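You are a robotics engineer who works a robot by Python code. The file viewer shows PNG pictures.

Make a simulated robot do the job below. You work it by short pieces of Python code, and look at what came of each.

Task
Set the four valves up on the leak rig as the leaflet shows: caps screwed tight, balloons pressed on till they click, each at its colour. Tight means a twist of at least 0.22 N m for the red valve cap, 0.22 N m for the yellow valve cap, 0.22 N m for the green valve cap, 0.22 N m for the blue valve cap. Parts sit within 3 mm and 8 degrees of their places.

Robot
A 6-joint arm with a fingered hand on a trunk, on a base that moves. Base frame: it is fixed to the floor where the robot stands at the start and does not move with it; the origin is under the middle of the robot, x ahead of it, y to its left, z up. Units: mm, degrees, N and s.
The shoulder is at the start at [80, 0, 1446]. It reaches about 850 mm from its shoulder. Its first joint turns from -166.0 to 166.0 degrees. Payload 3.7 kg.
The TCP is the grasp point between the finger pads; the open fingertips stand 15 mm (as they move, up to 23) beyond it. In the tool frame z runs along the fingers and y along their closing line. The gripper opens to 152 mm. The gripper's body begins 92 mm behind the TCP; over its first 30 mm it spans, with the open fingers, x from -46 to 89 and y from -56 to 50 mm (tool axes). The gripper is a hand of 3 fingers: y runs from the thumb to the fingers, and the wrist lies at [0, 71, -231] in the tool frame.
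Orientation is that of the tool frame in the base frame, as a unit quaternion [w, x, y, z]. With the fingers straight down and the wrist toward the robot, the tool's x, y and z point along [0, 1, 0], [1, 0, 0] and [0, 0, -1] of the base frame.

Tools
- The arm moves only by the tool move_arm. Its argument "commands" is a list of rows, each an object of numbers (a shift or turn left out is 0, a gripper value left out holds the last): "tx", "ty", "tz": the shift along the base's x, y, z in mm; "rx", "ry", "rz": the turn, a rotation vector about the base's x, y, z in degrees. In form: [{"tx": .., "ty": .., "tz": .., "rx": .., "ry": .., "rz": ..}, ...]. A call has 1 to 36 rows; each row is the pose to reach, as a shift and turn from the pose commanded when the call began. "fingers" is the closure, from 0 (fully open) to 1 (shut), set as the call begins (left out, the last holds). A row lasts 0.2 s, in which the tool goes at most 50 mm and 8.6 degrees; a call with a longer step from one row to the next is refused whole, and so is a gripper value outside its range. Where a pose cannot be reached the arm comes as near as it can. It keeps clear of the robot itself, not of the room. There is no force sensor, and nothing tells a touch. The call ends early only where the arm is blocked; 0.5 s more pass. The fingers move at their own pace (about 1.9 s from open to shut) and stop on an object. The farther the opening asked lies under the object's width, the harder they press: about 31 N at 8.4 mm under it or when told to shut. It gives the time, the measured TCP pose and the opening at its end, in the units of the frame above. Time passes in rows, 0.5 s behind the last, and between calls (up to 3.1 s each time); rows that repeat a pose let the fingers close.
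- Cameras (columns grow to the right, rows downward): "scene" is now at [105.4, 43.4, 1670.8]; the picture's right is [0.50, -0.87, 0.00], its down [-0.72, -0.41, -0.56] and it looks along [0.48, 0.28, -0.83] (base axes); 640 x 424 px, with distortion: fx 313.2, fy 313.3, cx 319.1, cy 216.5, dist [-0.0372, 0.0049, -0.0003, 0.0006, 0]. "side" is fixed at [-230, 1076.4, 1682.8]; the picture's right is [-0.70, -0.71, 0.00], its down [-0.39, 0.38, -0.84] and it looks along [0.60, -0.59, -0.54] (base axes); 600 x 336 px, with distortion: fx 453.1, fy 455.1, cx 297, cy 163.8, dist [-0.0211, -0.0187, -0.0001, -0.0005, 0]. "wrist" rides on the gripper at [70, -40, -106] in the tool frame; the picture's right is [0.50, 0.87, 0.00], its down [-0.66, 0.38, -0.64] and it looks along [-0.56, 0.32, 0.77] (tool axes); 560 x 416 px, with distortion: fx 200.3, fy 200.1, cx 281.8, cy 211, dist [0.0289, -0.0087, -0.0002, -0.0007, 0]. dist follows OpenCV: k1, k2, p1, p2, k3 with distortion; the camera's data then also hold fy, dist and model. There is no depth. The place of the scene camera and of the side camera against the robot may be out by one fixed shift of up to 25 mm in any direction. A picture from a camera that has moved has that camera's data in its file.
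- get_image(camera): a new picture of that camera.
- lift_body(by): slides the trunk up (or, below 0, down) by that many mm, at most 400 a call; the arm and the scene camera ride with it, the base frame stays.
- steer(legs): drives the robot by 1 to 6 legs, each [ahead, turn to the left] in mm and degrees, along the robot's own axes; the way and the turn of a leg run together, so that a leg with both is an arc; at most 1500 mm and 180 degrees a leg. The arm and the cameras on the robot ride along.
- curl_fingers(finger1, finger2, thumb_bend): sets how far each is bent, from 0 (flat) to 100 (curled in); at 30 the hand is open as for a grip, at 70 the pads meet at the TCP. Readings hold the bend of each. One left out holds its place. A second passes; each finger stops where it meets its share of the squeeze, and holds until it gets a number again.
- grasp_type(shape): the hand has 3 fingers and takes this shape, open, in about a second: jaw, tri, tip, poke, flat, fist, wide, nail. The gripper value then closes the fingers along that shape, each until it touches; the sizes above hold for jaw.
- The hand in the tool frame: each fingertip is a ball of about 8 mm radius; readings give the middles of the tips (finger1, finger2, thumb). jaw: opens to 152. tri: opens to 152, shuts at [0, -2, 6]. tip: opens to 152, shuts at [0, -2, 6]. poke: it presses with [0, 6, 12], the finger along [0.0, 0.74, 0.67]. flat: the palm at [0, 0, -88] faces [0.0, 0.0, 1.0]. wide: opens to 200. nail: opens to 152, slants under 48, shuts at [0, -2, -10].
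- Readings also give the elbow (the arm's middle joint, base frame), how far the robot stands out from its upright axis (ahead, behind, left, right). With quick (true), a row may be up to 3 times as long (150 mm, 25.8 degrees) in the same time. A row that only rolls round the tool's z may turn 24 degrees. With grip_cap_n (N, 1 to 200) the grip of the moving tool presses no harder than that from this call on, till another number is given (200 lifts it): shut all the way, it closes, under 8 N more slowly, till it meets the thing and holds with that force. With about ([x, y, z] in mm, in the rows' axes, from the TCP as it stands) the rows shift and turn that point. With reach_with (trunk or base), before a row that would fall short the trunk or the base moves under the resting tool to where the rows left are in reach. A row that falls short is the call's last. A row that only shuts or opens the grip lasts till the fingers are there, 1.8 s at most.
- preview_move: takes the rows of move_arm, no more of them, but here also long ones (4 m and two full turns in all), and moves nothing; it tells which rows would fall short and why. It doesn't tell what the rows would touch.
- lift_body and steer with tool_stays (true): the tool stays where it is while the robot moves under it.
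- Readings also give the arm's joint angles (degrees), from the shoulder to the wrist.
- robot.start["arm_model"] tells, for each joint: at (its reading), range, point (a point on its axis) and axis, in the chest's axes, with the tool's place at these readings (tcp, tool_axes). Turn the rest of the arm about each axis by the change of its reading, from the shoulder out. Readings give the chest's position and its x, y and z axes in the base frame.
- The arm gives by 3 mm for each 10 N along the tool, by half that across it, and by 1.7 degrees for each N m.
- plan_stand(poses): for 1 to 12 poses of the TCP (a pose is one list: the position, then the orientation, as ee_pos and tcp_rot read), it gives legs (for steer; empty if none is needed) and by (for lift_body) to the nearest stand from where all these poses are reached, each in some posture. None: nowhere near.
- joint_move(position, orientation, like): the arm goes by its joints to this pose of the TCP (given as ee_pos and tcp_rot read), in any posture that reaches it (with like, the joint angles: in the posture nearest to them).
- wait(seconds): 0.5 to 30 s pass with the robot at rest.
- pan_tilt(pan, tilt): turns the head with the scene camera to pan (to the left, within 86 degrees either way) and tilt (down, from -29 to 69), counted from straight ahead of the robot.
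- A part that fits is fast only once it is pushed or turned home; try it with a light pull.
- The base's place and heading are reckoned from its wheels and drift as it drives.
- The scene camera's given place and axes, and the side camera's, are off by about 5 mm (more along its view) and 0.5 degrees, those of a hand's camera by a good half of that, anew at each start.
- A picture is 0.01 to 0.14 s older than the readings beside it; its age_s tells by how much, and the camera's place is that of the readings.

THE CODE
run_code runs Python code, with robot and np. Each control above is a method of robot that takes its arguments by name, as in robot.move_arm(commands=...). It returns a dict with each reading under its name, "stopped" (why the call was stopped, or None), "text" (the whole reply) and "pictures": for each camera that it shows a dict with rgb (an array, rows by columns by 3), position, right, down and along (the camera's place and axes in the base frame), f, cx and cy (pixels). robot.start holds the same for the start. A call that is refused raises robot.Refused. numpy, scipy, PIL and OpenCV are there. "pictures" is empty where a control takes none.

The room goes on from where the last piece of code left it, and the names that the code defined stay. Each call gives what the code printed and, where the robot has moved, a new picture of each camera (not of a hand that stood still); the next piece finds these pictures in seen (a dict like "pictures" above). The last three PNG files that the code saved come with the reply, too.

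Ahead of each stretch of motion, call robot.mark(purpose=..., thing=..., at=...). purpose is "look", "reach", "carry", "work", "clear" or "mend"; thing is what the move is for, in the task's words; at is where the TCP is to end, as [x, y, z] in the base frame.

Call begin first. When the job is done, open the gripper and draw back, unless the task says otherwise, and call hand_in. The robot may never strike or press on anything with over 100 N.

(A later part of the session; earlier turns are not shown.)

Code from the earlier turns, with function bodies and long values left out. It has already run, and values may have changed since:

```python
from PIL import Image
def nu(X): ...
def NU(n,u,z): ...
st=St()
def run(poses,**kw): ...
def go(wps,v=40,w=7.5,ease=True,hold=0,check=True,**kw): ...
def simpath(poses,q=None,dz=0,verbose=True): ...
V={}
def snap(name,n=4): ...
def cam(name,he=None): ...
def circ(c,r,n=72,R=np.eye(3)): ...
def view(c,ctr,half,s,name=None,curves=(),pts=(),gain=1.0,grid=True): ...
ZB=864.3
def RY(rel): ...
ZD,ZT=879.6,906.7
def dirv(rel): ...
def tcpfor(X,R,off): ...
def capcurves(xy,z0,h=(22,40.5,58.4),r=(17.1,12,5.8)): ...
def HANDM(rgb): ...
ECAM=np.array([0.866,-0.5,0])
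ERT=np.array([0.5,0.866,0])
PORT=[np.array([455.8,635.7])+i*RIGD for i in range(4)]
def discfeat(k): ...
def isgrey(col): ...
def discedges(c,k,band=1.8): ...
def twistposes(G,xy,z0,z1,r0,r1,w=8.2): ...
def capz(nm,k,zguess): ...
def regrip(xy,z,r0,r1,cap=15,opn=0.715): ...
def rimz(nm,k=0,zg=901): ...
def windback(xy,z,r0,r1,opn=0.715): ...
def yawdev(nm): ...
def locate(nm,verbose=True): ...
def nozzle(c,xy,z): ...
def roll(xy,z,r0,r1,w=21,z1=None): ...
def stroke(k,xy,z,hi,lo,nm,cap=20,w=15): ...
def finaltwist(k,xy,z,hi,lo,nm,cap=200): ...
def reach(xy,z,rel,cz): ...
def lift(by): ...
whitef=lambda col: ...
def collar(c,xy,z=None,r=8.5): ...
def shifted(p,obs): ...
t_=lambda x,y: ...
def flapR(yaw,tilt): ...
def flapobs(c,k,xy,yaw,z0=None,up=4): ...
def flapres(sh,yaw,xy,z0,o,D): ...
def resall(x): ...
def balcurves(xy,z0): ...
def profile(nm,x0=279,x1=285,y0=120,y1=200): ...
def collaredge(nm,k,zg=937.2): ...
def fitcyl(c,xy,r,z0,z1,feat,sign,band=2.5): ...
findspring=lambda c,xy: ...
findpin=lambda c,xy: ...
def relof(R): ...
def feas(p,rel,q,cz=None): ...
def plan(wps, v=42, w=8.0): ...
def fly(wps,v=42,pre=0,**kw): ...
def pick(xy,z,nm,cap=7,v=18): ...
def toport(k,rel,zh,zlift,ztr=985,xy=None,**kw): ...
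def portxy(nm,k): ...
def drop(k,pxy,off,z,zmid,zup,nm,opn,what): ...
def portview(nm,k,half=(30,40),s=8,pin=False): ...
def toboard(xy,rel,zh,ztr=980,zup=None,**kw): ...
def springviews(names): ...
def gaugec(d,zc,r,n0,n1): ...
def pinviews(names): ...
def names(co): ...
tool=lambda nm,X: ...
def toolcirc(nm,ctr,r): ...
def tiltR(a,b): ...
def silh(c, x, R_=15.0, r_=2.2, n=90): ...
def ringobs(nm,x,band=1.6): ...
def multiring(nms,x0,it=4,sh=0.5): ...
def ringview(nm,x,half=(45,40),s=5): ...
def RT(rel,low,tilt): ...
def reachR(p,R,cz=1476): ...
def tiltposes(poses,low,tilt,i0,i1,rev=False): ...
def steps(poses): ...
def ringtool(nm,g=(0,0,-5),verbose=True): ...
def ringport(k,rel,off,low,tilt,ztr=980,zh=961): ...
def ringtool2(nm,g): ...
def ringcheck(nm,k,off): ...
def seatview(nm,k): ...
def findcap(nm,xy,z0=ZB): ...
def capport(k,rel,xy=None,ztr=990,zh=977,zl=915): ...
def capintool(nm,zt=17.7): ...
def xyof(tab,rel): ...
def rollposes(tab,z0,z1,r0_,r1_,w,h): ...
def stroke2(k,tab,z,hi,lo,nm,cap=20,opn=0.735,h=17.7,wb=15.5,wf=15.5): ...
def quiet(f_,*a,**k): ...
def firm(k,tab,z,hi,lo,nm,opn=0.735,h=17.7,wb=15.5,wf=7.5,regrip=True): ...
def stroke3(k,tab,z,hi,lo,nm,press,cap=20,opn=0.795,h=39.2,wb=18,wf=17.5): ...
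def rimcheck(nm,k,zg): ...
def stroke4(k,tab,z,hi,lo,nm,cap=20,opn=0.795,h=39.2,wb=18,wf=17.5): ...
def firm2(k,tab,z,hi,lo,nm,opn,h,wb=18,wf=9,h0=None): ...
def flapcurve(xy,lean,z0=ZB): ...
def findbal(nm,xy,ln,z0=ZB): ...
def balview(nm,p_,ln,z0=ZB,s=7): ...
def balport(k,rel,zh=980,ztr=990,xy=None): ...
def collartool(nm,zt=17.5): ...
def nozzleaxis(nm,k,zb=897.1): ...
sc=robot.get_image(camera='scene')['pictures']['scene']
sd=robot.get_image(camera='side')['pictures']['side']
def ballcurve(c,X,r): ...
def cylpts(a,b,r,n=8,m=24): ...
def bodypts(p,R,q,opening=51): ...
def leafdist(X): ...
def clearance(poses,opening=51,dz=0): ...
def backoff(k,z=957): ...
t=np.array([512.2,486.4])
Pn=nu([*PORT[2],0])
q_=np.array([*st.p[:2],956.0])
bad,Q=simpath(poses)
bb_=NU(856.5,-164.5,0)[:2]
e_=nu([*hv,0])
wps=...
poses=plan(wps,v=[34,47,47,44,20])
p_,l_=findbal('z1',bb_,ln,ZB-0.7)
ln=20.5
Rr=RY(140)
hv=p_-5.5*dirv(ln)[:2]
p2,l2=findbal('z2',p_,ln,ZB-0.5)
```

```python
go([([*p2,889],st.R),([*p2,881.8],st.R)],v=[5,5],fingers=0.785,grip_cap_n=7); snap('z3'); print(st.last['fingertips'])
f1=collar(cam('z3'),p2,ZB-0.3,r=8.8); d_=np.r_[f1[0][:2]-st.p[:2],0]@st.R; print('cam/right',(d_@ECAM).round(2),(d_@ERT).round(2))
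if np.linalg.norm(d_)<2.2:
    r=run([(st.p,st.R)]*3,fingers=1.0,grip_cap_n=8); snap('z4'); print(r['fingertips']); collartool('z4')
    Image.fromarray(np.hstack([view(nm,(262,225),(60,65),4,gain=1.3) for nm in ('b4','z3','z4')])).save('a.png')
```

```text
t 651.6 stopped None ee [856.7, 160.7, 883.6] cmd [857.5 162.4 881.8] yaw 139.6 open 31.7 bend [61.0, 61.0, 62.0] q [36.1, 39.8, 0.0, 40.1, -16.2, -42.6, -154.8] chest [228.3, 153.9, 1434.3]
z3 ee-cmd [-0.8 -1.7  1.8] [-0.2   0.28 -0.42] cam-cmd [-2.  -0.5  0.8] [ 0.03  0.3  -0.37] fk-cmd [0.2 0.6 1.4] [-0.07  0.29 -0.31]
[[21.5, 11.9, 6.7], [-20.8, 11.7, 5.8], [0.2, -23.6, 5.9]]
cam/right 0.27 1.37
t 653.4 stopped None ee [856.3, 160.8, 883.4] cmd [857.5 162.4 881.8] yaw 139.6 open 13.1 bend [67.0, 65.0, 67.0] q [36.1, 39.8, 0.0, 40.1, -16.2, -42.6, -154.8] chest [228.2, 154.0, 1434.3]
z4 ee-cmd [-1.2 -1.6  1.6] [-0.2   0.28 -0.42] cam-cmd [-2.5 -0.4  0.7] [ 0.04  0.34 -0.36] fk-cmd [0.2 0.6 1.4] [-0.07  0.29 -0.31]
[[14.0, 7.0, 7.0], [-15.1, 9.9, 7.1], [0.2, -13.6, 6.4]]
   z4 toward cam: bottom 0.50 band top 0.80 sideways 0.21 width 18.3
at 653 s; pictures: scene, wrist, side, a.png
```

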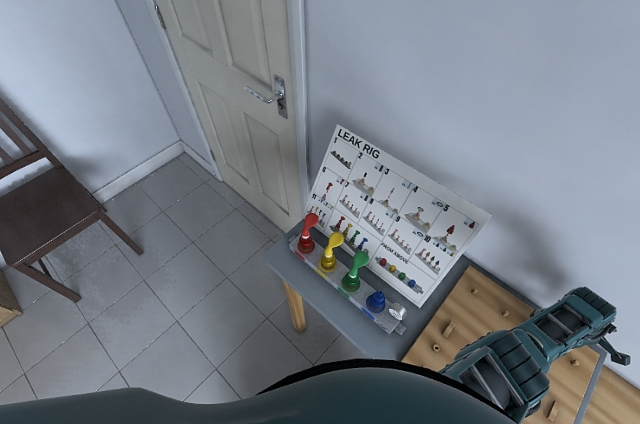

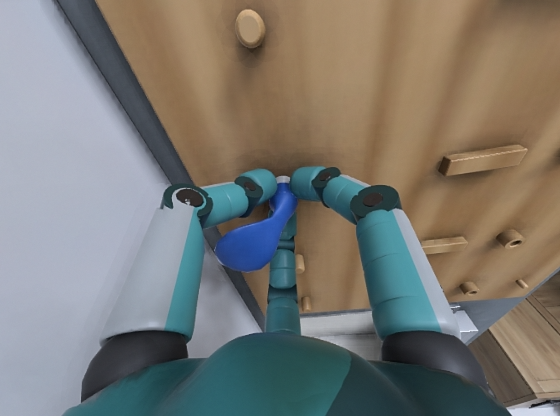

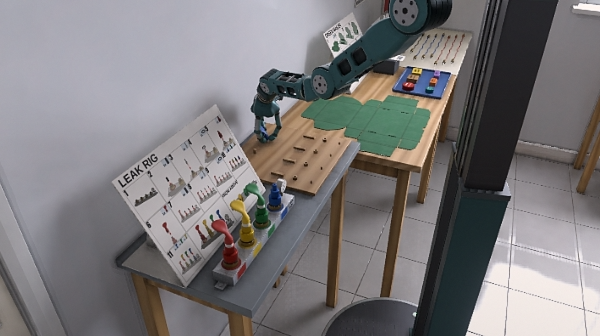

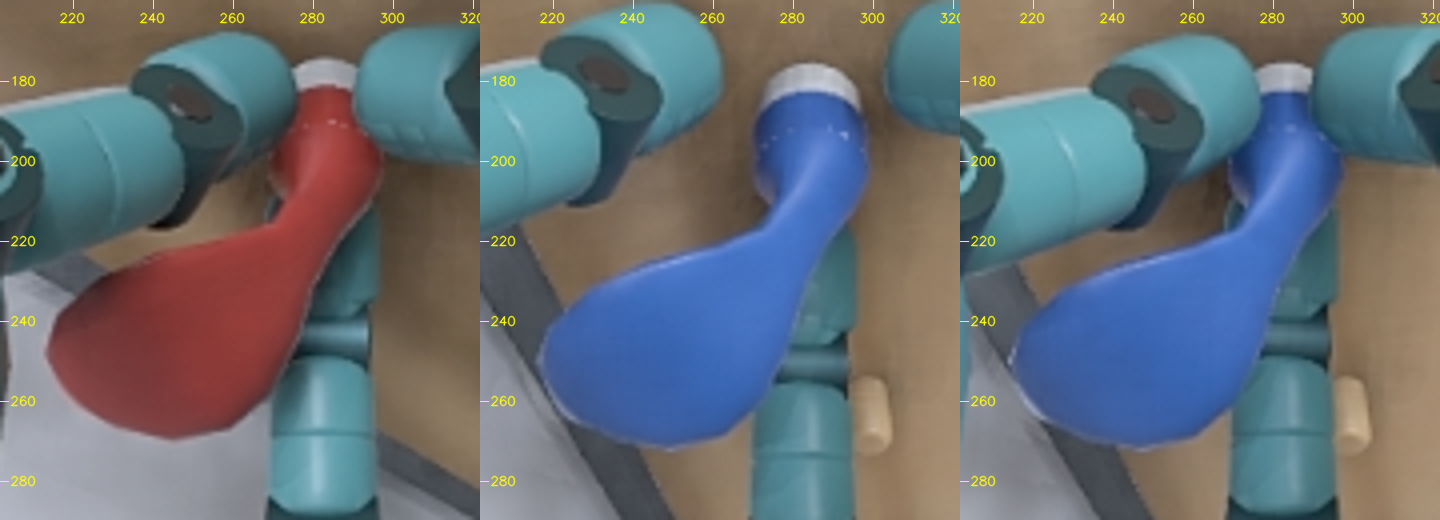

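```python
robot.mark(purpose='carry',thing='blue balloon onto the blue valve cap',at=[float(PORT[3][0]),float(PORT[3][1]),950.])
lift(42)
s_=nu(st.p); e_=nu([*PORT[3],0]); xy=PORT[3]+[0.3,-0.7]
wps=[(NU(s_[0]-25,s_[1]+28,960),139),(NU(735,-20,988),134),(NU(e_[0]+2,e_[1]-50,989),124),(np.array([*xy,984.]),120),(np.array([*xy,977.5]),120)]
poses=plan(wps,v=[30,46,46,26,8]); bad,o_=clearance(poses,16); print(bad,o_); assert min(d for k_,d in o_)>15
run(poses,fingers=1.0,grip_cap_n=25); snap('z5'); pxy=portxy('z5',3); print(st.last['fingertips']); collartool('z5')
Image.fromarray(view(cam('z5'),(281,180),(32,50),10,gain=1.5,curves=balcurves(st.p[:2],st.p[2]-17.6))).save('a.png')
```

```text
t 654.6 stopped None ee [857.0, 161.5, 924.2] cmd [857.5 162.4 923.8] yaw 140.2 open 13.2 bend [67.0, 65.0, 67.0] q [36.2, 39.5, 0.0, 40.7, -15.6, -42.6, -155.7] chest [228.3, 154.2, 1475.2]
[] [('forearm', 173), ('fingers', 171), ('fingers', 140), ('fingers', 108), ('fingers', 86), ('fingers', 77), ('fingers', 74), ('fingers', 80), ('fingers', 94), ('fingers', 106), ('fingers', 106), ('fingers', 104), ('fingers', 103)]
t 657.7 stopped None ee [540.2, 410.5, 978.3] cmd [542.5 411.1 977.5] yaw 120.2 open 13.7 bend [68.0, 65.0, 67.0] q [-18.7, 5.0, 0.0, 108.2, -42.4, -108.5, -104.5] chest [226.8, 154.7, 1474.0]
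z5 ee-cmd [-2.3 -0.6  0.8] [0.11 0.31 0.18] cam-cmd [-2.2 -0.5 -0.2] [0.06 0.38 0.13] fk-cmd [-1.2  1.2 -0.5] [0.06 0.25 0.22]
z5 dev [ 0.56  2.01 -0.7 ] rot [0.08 0.34 0.33] [(1, 25), (3, 51)] res 0.26
  port direct [542.227 409.989] by rig [541.641 409.83 ]
[[11.4, 6.5, 4.9], [-15.5, 9.0, 5.4], [0.2, -12.0, 4.9]]
   z5 toward cam: bottom -1.20 band top -0.80 sideways 0.59 width 18.8
at 658 s; pictures: scene, wrist, side, a.png
```

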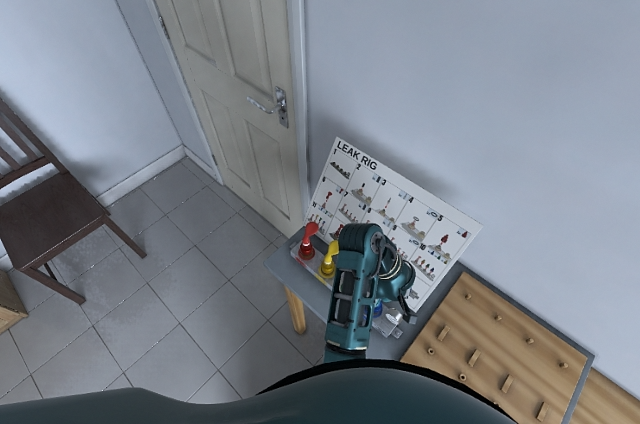

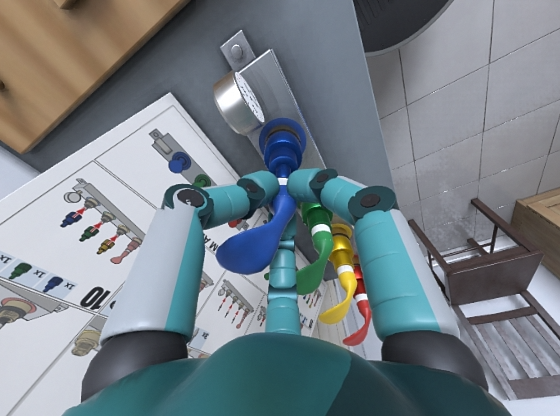

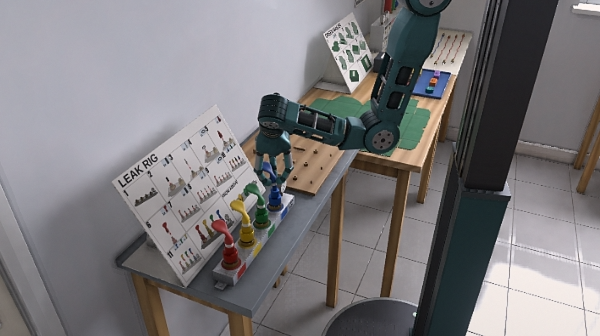

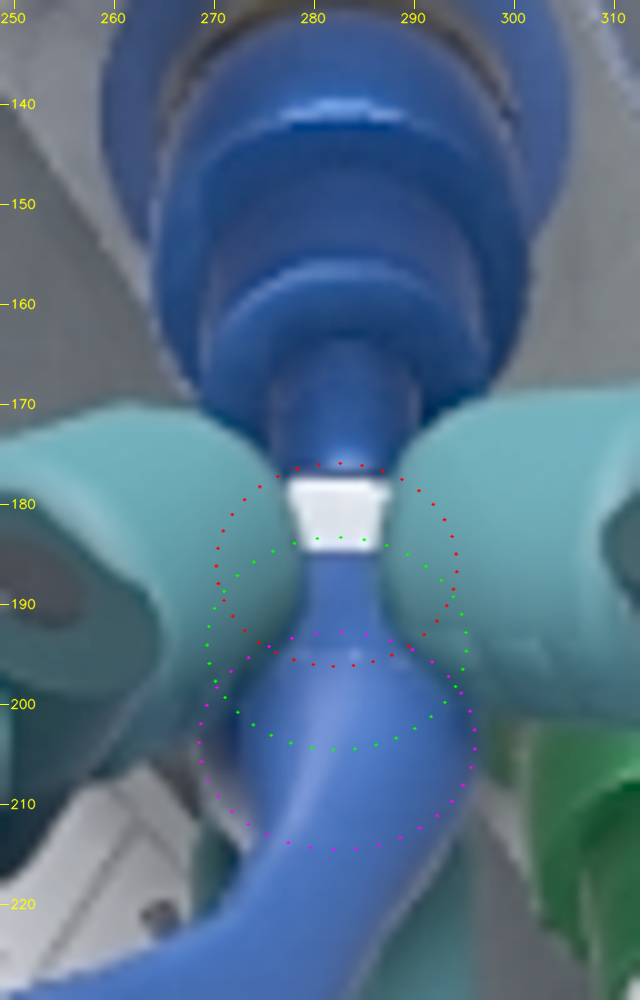

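```python
OFFb=-1.0*ECAM+0.45*ERT+np.array([0,0,17.5])
nz=PORT[3]-V['z5']['dev'][:2]
t=tcpfor([*nz,0],st.R,OFFb)[:2]+[0,0.3]
go([([*t,975.3],st.R)],v=2); snap('z6'); x,c=locate('z6')
col=tool('z6',OFFb)+x[:3]; err=col[:2]-PORT[3]; print('collar',col.round(2),'err',err.round(2))
Image.fromarray(view(c,(281,170),(32,55),9,gain=1.6,curves=capcurves(PORT[3],897.05)[1:4]+[circ([*PORT[3],ZD],24.35),circ([*col[:2],col[2]+21],9)])).save('a.png')
if np.linalg.norm(err)<1.2:
    t=t-0.7*err
    go([([*t,973.8],st.R),([*t,965],st.R)],v=[1.5,4]); snap('z7'); x,c=locate('z7')
```

```text
t 658.8 stopped None ee [539.5, 407.8, 975.9] cmd [541.9 409.1 975.3] yaw 120.2 open 13.3 bend [68.0, 65.0, 67.0] q [-18.4, 4.5, 0.0, 108.3, -42.2, -107.9, -104.5] chest [226.8, 155.0, 1474.0]
z6 ee-cmd [-2.4 -1.3  0.6] [0.11 0.31 0.18] cam-cmd [-2.5 -1.4 -0.6] [0.08 0.23 0.25] fk-cmd [-0.6  0.6 -0.7] [0.11 0.24 0.37]
z6 dev [ 0.74  1.13 -1.05] rot [0.09 0.27 0.38] [(1, 23), (3, 54)] res 0.27
collar [542.38 411.26 956.75] err [ 0.18 -0.58]
t 660.3 stopped None ee [539.6, 407.2, 965.7] cmd [541.8 409.5 965. ] yaw 120.2 open 13.4 bend [68.0, 65.0, 67.0] q [-18.5, 4.1, 0.0, 106.5, -41.8, -106.5, -102.9] chest [226.4, 154.5, 1474.0]
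z7 ee-cmd [-2.2 -2.3  0.7] [0.11 0.31 0.18] cam-cmd [-3.  -1.8  0.2] [0.06 0.32 0.19] fk-cmd [-1.3  0.1 -0.6] [0.01 0.33 0.25]
z7 dev [-0.09  0.98 -1.11] rot [0.09 0.31 0.36] [(1, 27), (3, 47)] res 0.32
at 660 s; pictures: scene, wrist, side, a.png
```

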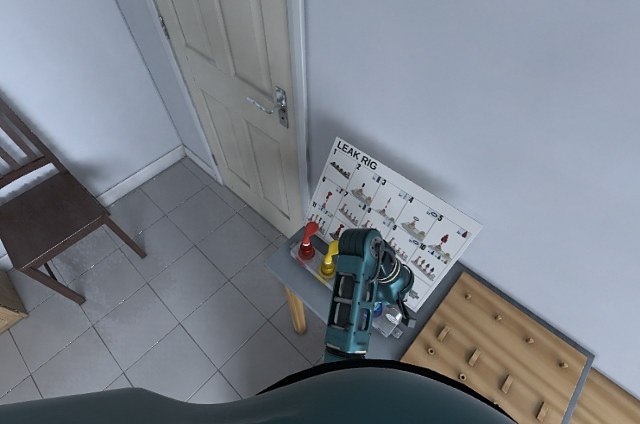

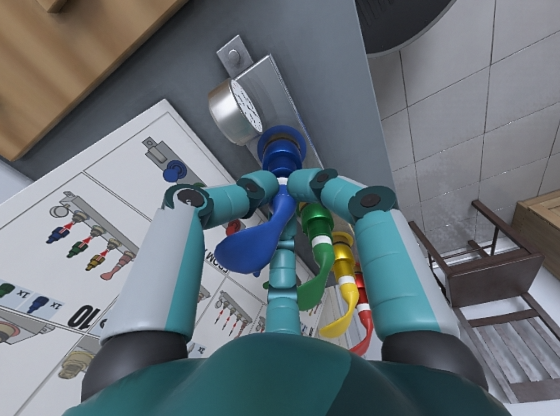

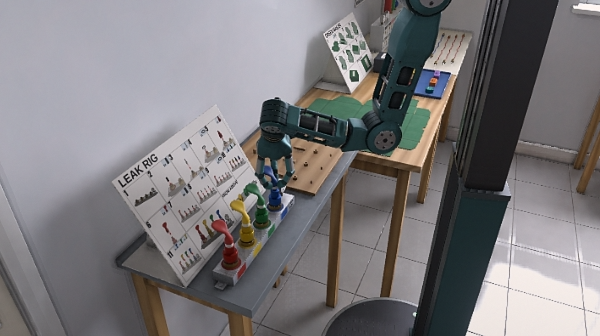

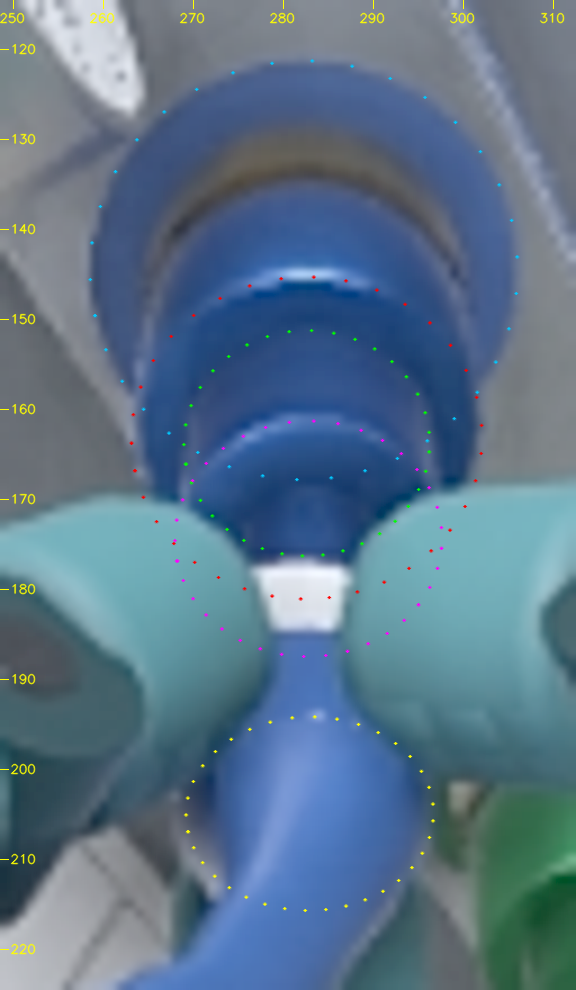

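```python
robot.mark(purpose='work',thing='press the blue balloon on till it clicks',at=[float(t[0]),float(t[1]),949.3])
go([([*t,957],st.R),([*t,949.3],st.R)],v=[4,2.2]); snap('z8'); ce=collaredge('z8',3); print(st.last['fingertips'])
if ce[1]<946.5:
    go([([*t,959.2],st.R)],v=3); snap('z9'); ce=collaredge('z9',3)
    Image.fromarray(np.hstack([view(nm,(281,185),(25,35),9,gain=1.5) for nm in ('x10','z8','z9')])).save('a.png')
```

```text
t 662.2 stopped None ee [538.6, 407.8, 955.4] cmd [541.8 409.5 949.3] yaw 120.2 open 14.6 bend [68.0, 66.0, 67.0] q [-18.4, 3.7, 0.0, 104.7, -41.3, -104.5, -101.2] chest [224.9, 151.4, 1475.7]
z8 ee-cmd [-3.2 -1.7  6.1] [0.36 0.05 0.18] cam-cmd [-3.9 -2.5  7.1] [0.28 0.05 0.27] fk-cmd [-0.1  0.8  6.4] [0.32 0.11 0.27]
z8 dev [-0.22  0.62  5.31] rot [0.32 0.05 0.38] [(1, 23), (2, 12), (3, 52)] res 0.57
   collar bottom z 936.37 white top z 945.67
[[11.4, 6.5, 4.9], [-14.8, 8.4, 4.1], [0.2, -12.0, 4.9]]
t 663.7 stopped None ee [539.2, 407.2, 960.0] cmd [541.8 409.5 959.2] yaw 120.1 open 14.5 bend [68.0, 66.0, 67.0] q [-18.4, 3.9, 0.0, 105.5, -41.5, -105.4, -102.1] chest [227.2, 153.7, 1474.8]
z9 ee-cmd [-2.6 -2.3  0.8] [0.11 0.31 0.08] cam-cmd [-2.9 -1.4  0.6] [0.09 0.28 0.26] fk-cmd [-0.6  0.3  0.4] [0.13 0.27 0.33]
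z9 dev [-0.02  0.72 -0.71] rot [0.1  0.29 0.38] [(1, 29), (2, 10), (3, 53)] res 0.45
   collar bottom z 938.93 white top z 948.48
at 664 s; pictures: scene, wrist, side, a.png
```

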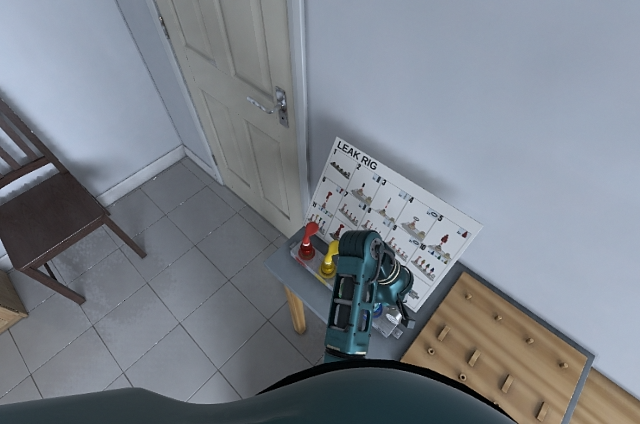

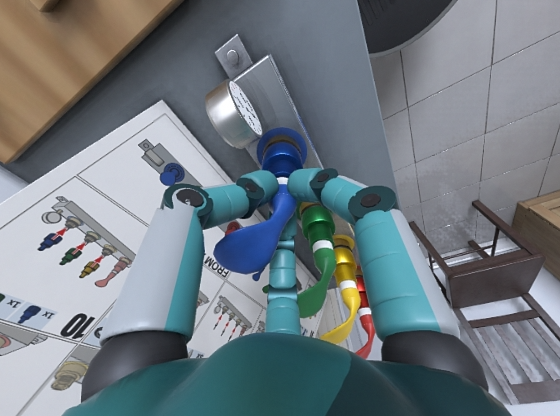

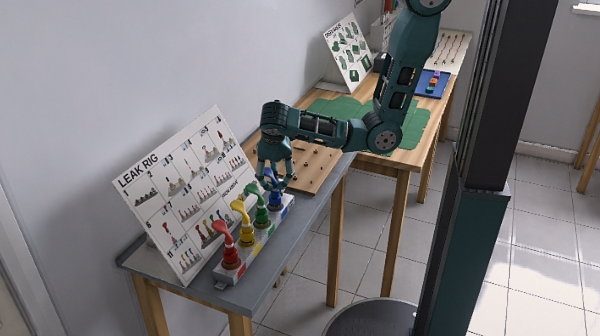

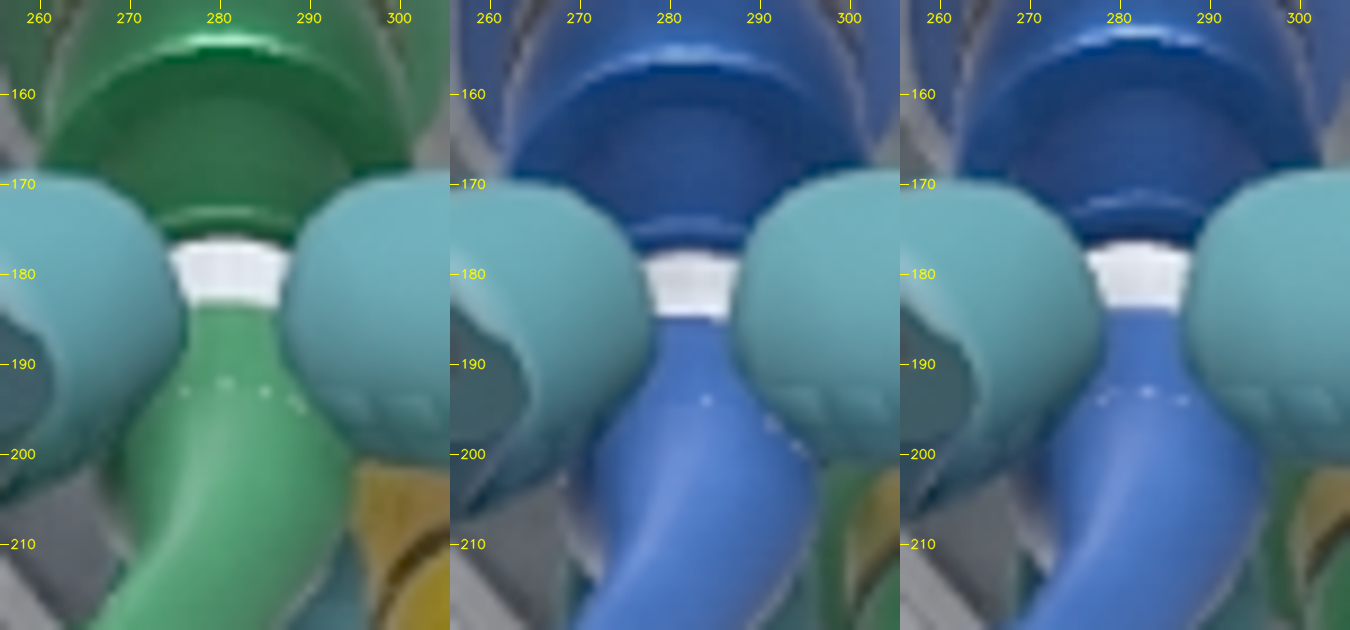

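```python
robot.mark(purpose='mend',thing='press the blue balloon on again till it clicks',at=[float(t[0]),float(t[1]),949.5])
go([([*t,976.0],st.R)],v=6); snap('z10'); x,c=locate('z10'); collartool('z10')
col=tool('z10',OFFb)+x[:3]; err=col[:2]-PORT[3]; print('collar',col.round(2),'err',err.round(2))
```

```text
t 665.0 stopped None ee [540.1, 409.3, 976.8] cmd [541.8 409.5 976. ] yaw 120.1 open 14.6 bend [68.0, 66.0, 67.0] q [-18.5, 4.6, 0.0, 108.3, -42.3, -108.1, -104.5] chest [227.9, 153.9, 1475.0]
z10 ee-cmd [-1.7 -0.2  0.8] [0.26 0.25 0.08] cam-cmd [-2.1 -0.6 -1.2] [0.15 0.24 0.09] fk-cmd [-0.7  0.6  0.3] [0.05 0.24 0.3 ]
z10 dev [ 1.03  1.94 -0.69] rot [0.2  0.25 0.36] [(1, 24), (3, 47)] res 0.27
   z10 toward cam: bottom -0.40 band top 0.40 sideways -0.18 width 18.6
collar [542.55 412.48 957.81] err [0.35 0.64]
at 665 s; pictures: scene, wrist, side
```

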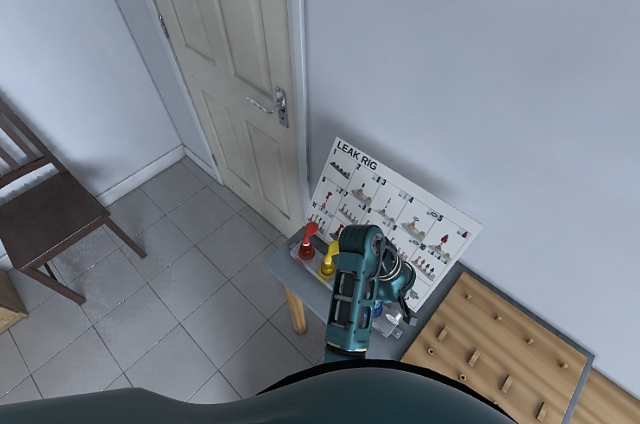

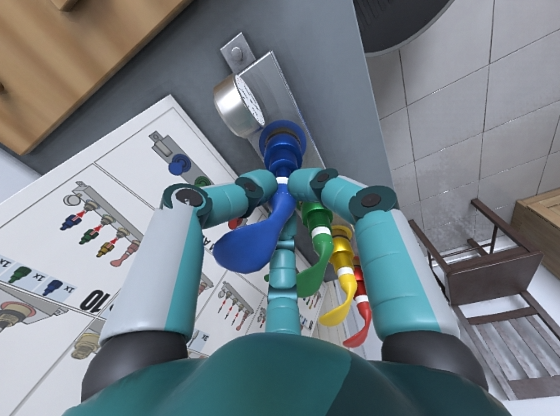

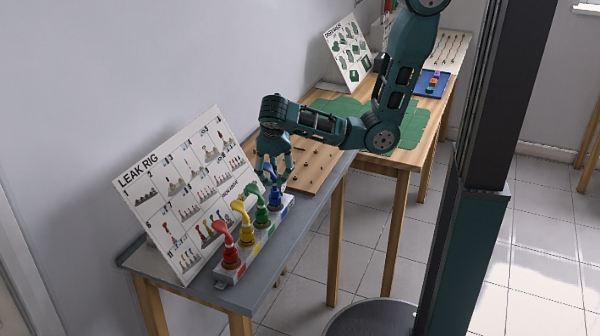

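```python
OFFb=-0.1*ECAM-0.15*ERT+np.array([0,0,17.5])
t=t+[-0.2,0.6]
go([([*t,973.5],st.R),([*t,965],st.R)],v=[1.5,4]); snap('z11'); x,c=locate('z11')
if x[2]<1.2:
    go([([*t,957],st.R),([*t,949.5],st.R)],v=[4,2.0]); snap('z12'); ce=collaredge('z12',3); print(st.last['fingertips']); collartool('z12')
    go([([*t,954.5],st.R),([*t,957.7],st.R)],v=[2.5,0.9]); snap('z13'); ce=collaredge('z13',3); collartool('z13')
    Image.fromarray(np.hstack([view(nm,(281,185),(25,35),9,gain=1.5) for nm in ('z9','z12','z13')])).save('a.png')
```

```text
t 666.5 stopped None ee [539.9, 409.4, 966.6] cmd [541.6 410.1 965. ] yaw 120.1 open 13.3 bend [68.0, 66.0, 66.0] q [-18.6, 4.2, 0.0, 106.4, -41.8, -106.5, -102.8] chest [226.9, 153.9, 1475.3]
z11 ee-cmd [-1.7 -0.7  1.6] [0.11 0.31 0.08] cam-cmd [-2.8 -2.2 -0. ] [-0.05  0.24  0.3 ] fk-cmd [-1.   0.5  0.8] [0.06 0.29 0.28]
z11 dev [-0.11  1.15 -0.79] rot [0.03 0.28 0.36] [(1, 28), (3, 48)] res 0.28
t 668.4 stopped None ee [538.9, 408.6, 957.2] cmd [541.6 410.1 949.5] yaw 120.2 open 15.3 bend [68.0, 66.0, 66.0] q [-18.6, 3.9, 0.0, 104.4, -41.4, -104.6, -101.1] chest [224.8, 152.8, 1474.9]
z12 ee-cmd [-2.7 -1.5  7.7] [0.16 0.2  0.18] cam-cmd [-2.3 -1.5  5.8] [0.24 0.08 0.19] fk-cmd [-0.1  1.4  5.3] [0.18 0.11 0.29]
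z12 dev [-0.23  0.83  4.81] rot [0.2  0.14 0.36] [(1, 22), (2, 11), (3, 59)] res 0.32
   collar bottom z 936.02 white top z 945.34
[[10.7, 6.2, 5.0], [-14.2, 7.2, 5.1], [-0.4, -13.2, 4.8]]
   z12 toward cam: bottom -0.50 band top -0.10 sideways 0.76 width 16.3
t 670.3 stopped None ee [538.0, 409.4, 956.3] cmd [541.6 410.1 957.7] yaw 120.1 open 14.3 bend [68.0, 66.0, 66.0] q [-18.6, 3.9, 0.0, 104.9, -41.4, -105.2, -101.6] chest [227.3, 154.1, 1476.2]
z13 ee-cmd [-3.6 -0.7 -1.4] [0.06 0.41 0.08] cam-cmd [-4.  -2.5 -1.3] [-0.04  0.44  0.25] fk-cmd [-1.4  0.5  0.5] [0.05 0.38 0.3 ]
z13 dev [-0.17  0.94 -2.36] rot [0.01 0.43 0.48] [(1, 23), (2, 10), (3, 54)] res 0.45
   collar bottom z 936.0 white top z 945.46
   z13 toward cam: bottom 0.20 band top 0.60 sideways -0.25 width 17.9
at 670 s; pictures: scene, wrist, side, a.png
```

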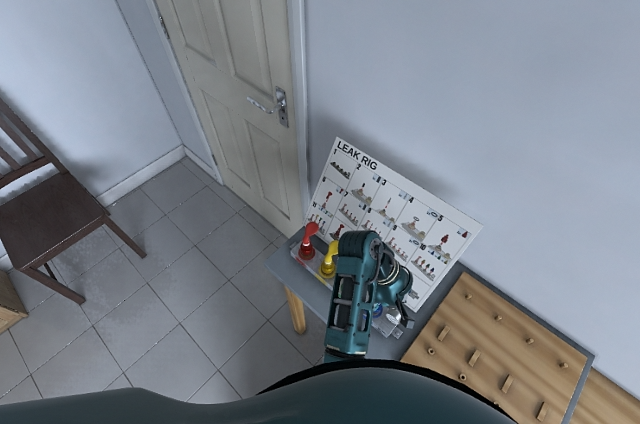

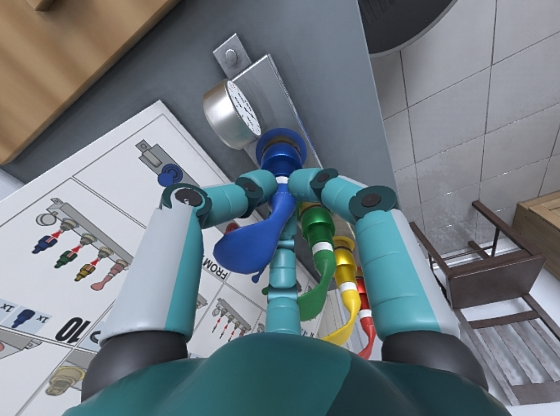

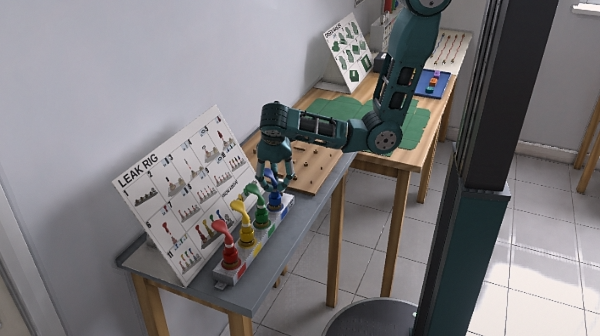

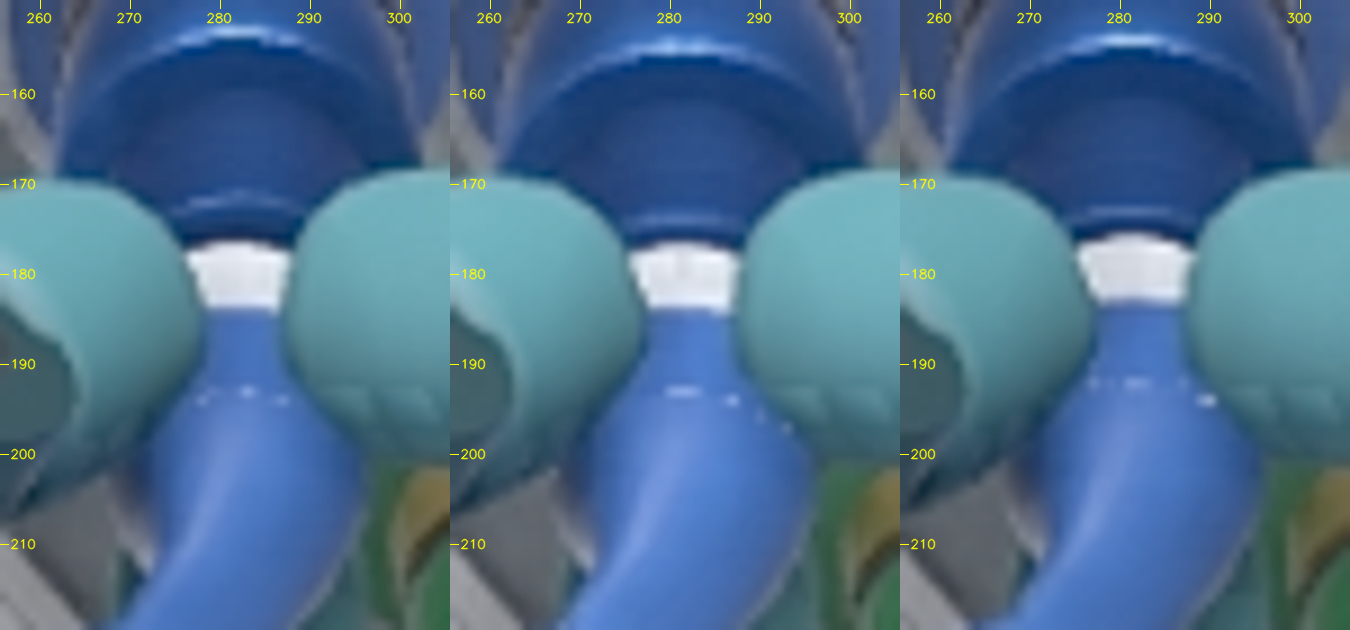

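```python
Pn=nu([*PORT[3],0]); print(nu(st.p),Pn)
q_=np.array([*st.p[:2],955.8])
poses=[(q_,st.R)]*3+[(NU(Pn[0]+dn_,Pn[1]+du_,z_),RY(r_)) for dn_,du_,z_,r_ in [(-4.5,-1.2,956.5,120.5),(-12,-1.2,957,121.5),(-24,-1.2,958,124),(-42,-4,964,129),(-62,-10,976,136)]]
bad,Q=simpath(poses); assert not bad
fin=NU(560,60,1060)
robot.mark(purpose='clear',thing='blue balloon and the leak rig',at=[float(a) for a in fin])
run(poses,fingers=0.72); snap('z14')
poses=plan([(NU(575,140,1010),142),(fin,145)],v=[30,30]); run(poses,fingers=0.0); snap('z15')
sc=robot.get_image(camera='scene')['pictures']['scene']; sd=robot.get_image(camera='side')['pictures']['side']
Image.fromarray(np.hstack([view(sc,(345,275),(75,65),6),view(sd,(255,230),(55,65),6)])).save('a.png')
Image.fromarray(V['z14']['rgb']).resize((1120,832),Image.BICUBIC).save('b.png')
```

```text
[654.588 181.74  957.7  ] [655.779 183.158   0.   ]
bad [] min [ -24.   -8.    0.  104.  -42. -105. -112.] max [ -19.    4.    0.  122.  -40. -102. -101.] end [ -24.   -8.    0.  122.  -40. -102. -112.]
t 672.5 stopped None ee [487.4, 378.6, 976.5] cmd [488.2 379.7 976. ] yaw 135.9 open 43.1 bend [59.0, 59.0, 59.0] q [-23.8, -7.7, 0.0, 121.9, -40.5, -102.4, -112.6] chest [227.9, 155.6, 1474.7]
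z14 ee-cmd [-0.8 -1.1  0.5] [ 0.22 -0.13 -0.11] cam-cmd [-0.8 -2.1 -0.1] [ 0.22 -0.15 -0.2 ] fk-cmd [0.5 0.6 0.5] [ 0.22 -0.15  0.  ]
Traceback (most recent call last):
  File "code219", line 8, in <module>
    poses=plan([(NU(575,140,1010),142),(fin,145)],v=[30,30]); run(poses,fingers=0.0); snap('z15')
  File "code89", line 26, in plan
    raise RuntimeError(f'plan failed {rel.round()}')
RuntimeError: plan failed [137. 139. 141. 142. 143. 143. 144. 142. 135. 129.]
at 673 s; pictures: scene, wrist, side
```

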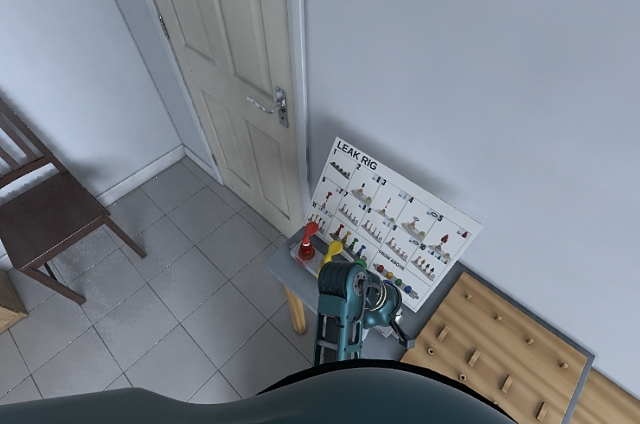

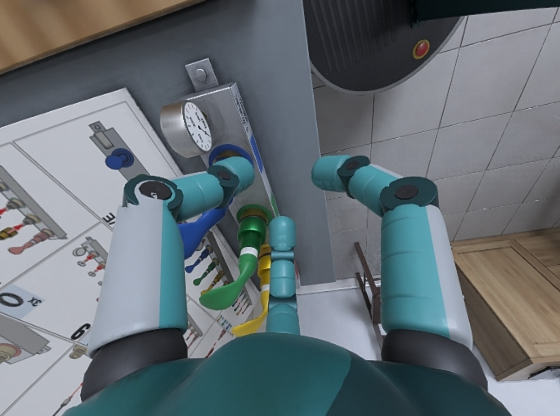

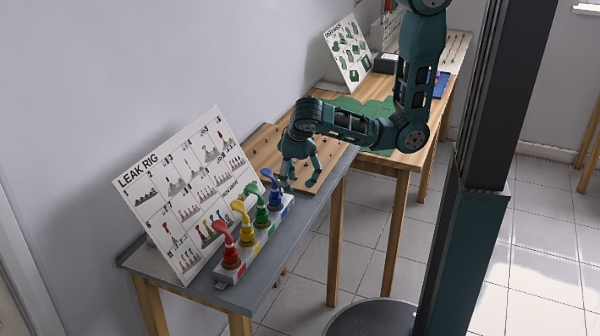

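```python
fin=NU(605,10,1040)
robot.mark(purpose='clear',thing='the leak rig',at=[float(a) for a in fin])
poses=plan([(NU(592,115,1005),136),(fin,135)],v=[30,34]); print(clearance(poses,152))
run(poses,fingers=0.0); snap('z15')
sc=robot.get_image(camera='scene')['pictures']['scene']; sd=robot.get_image(camera='side')['pictures']['side']
Image.fromarray(np.hstack([view(sc,(345,275),(75,65),6),view(sd,(255,230),(55,65),6)])).save('a.png')
Image.fromarray(V['z15']['rgb']).resize((1120,832),Image.BICUBIC).save('b.png')
```

```text
([], [('fingers', 114), ('fingers', 121), ('fingers', 131), ('fingers', 143), ('fingers', 159), ('fingers', 165), ('fingers', 165)])
t 674.4 stopped None ee [556.4, 230.7, 1040.6] cmd [ 558.8  232.2 1040. ] yaw 134.8 open 151.6 bend [30.0, 30.0, 30.0] q [17.9, -8.8, 0.0, 138.2, -24.4, -96.3, -150.0] chest [227.8, 155.1, 1474.7]
z15 ee-cmd [-2.4 -1.5  0.6] [ 0.13  0.22 -0.19] cam-cmd [-2.1 -2.9  1.4] [ 0.17  0.   -0.1 ] fk-cmd [-1.3 -0.4  0.1] [ 0.13  0.23 -0.11]
at 674 s; pictures: scene, wrist, side, a.png, b.png
```

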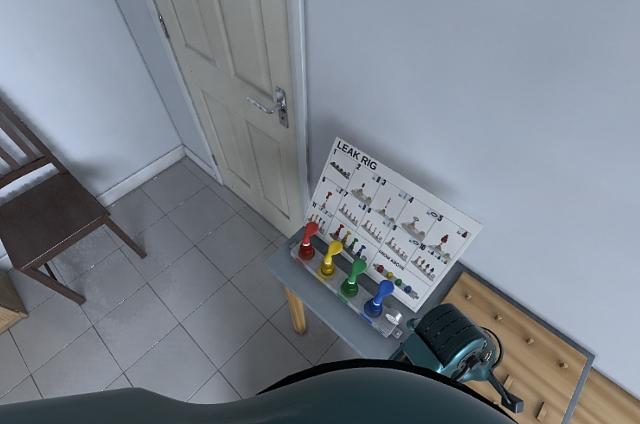

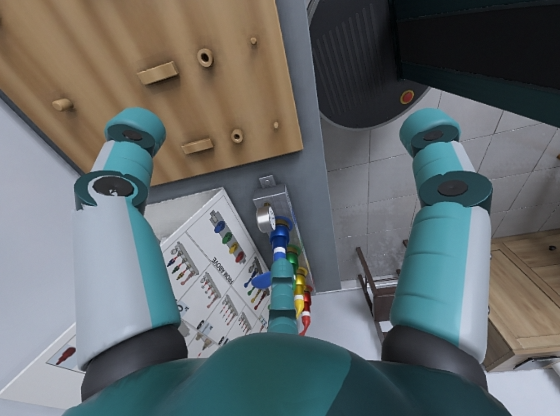

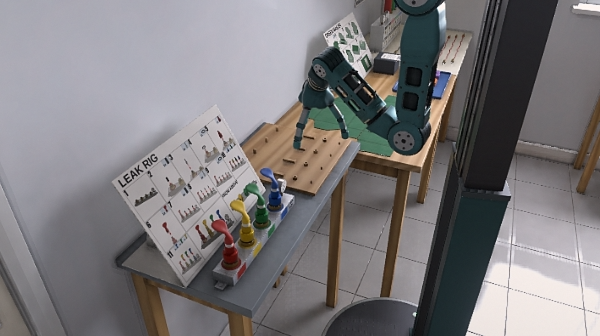

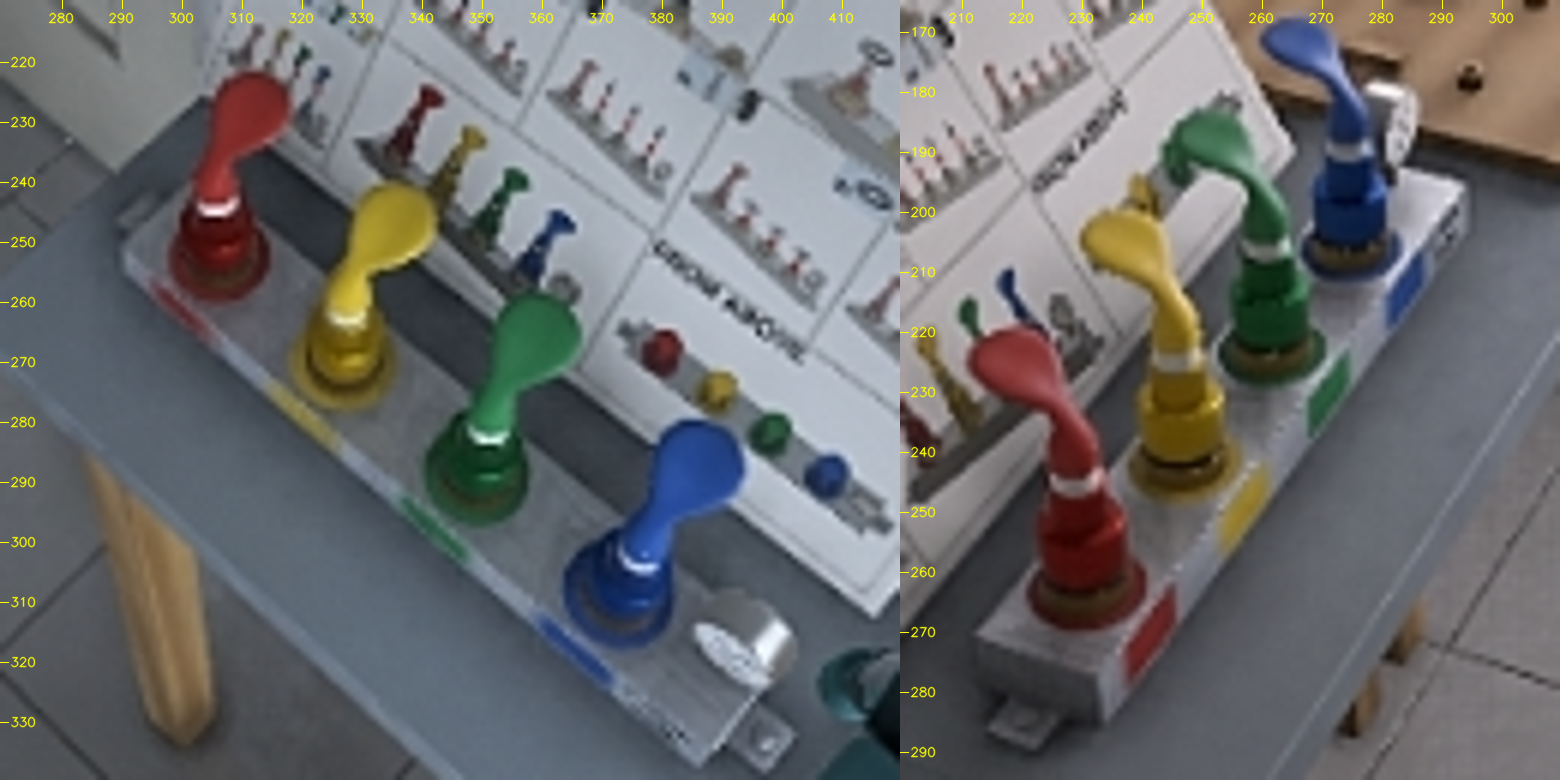

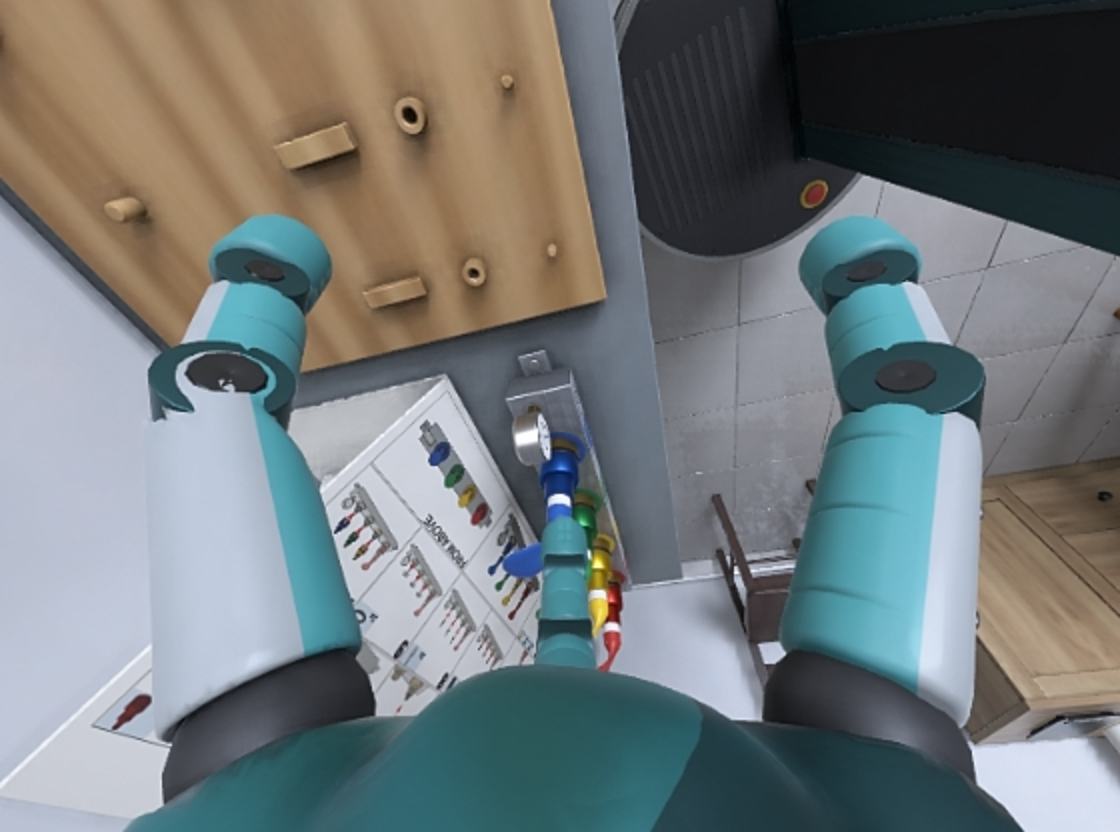

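```python
def avg(camn,n=6):
    ps=[robot.get_image(camera=camn)['pictures'][camn] for i in range(n)]; c_=dict(ps[-1]); c_['rgb']=np.mean([p_['rgb'] for p_ in ps],0).round().astype(np.uint8); return c_
sd=avg('side')
cu=[np.vstack([circ([*PORT[k],z_],r_,24) for k in range(4)]) for z_,r_ in ((937.6,9),(947.6,9),(ZD,24.35))]
x,c=np.zeros(3),cam('z15')
Image.fromarray(np.hstack([view(sd,(252,225),(45,55),8,gain=1.3,curves=cu),view(c,(290,270),(35,55),8,gain=1.3,curves=cu)])).save('a.png')
```

```text
at 674 s; pictures: a.png
```

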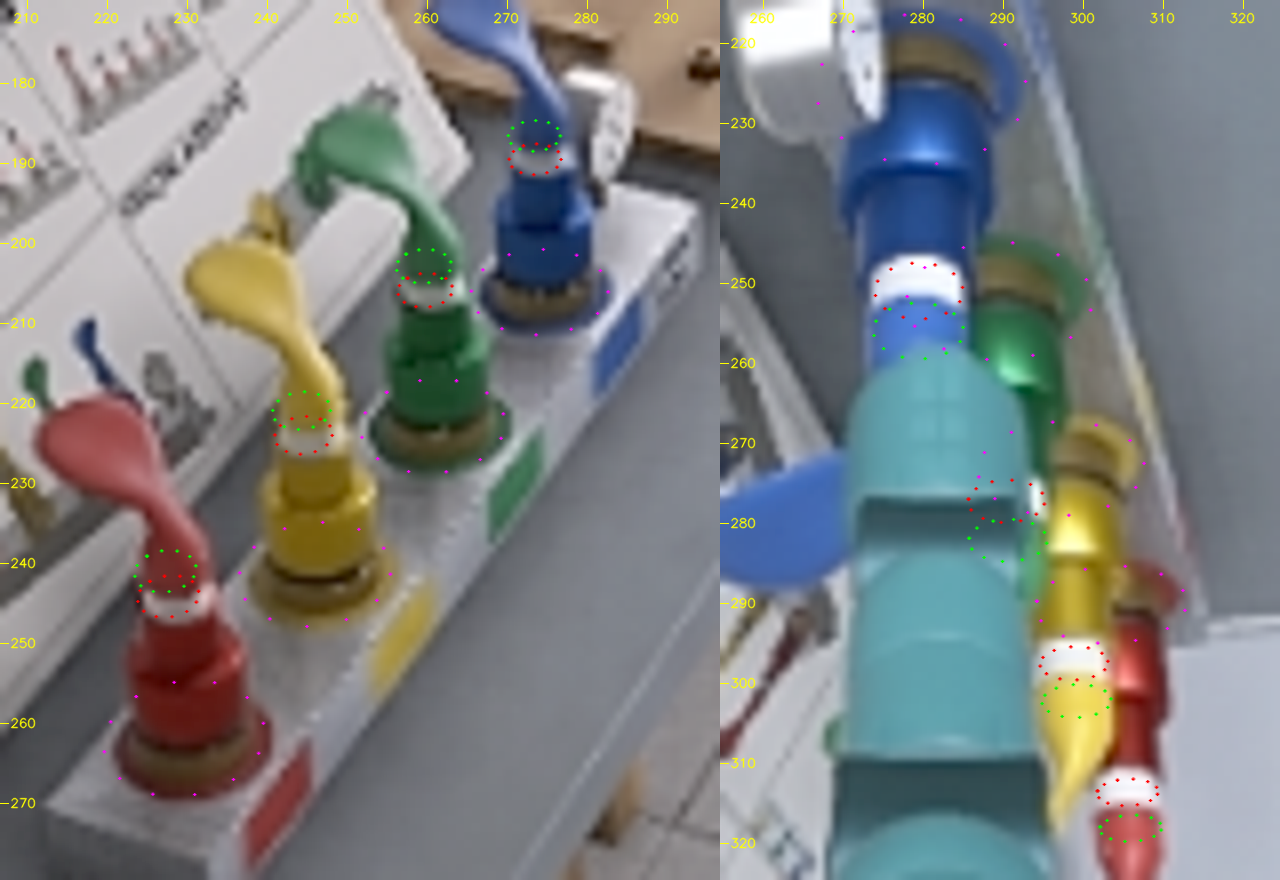

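Request:
hand_in()

```text
Handed in.
```

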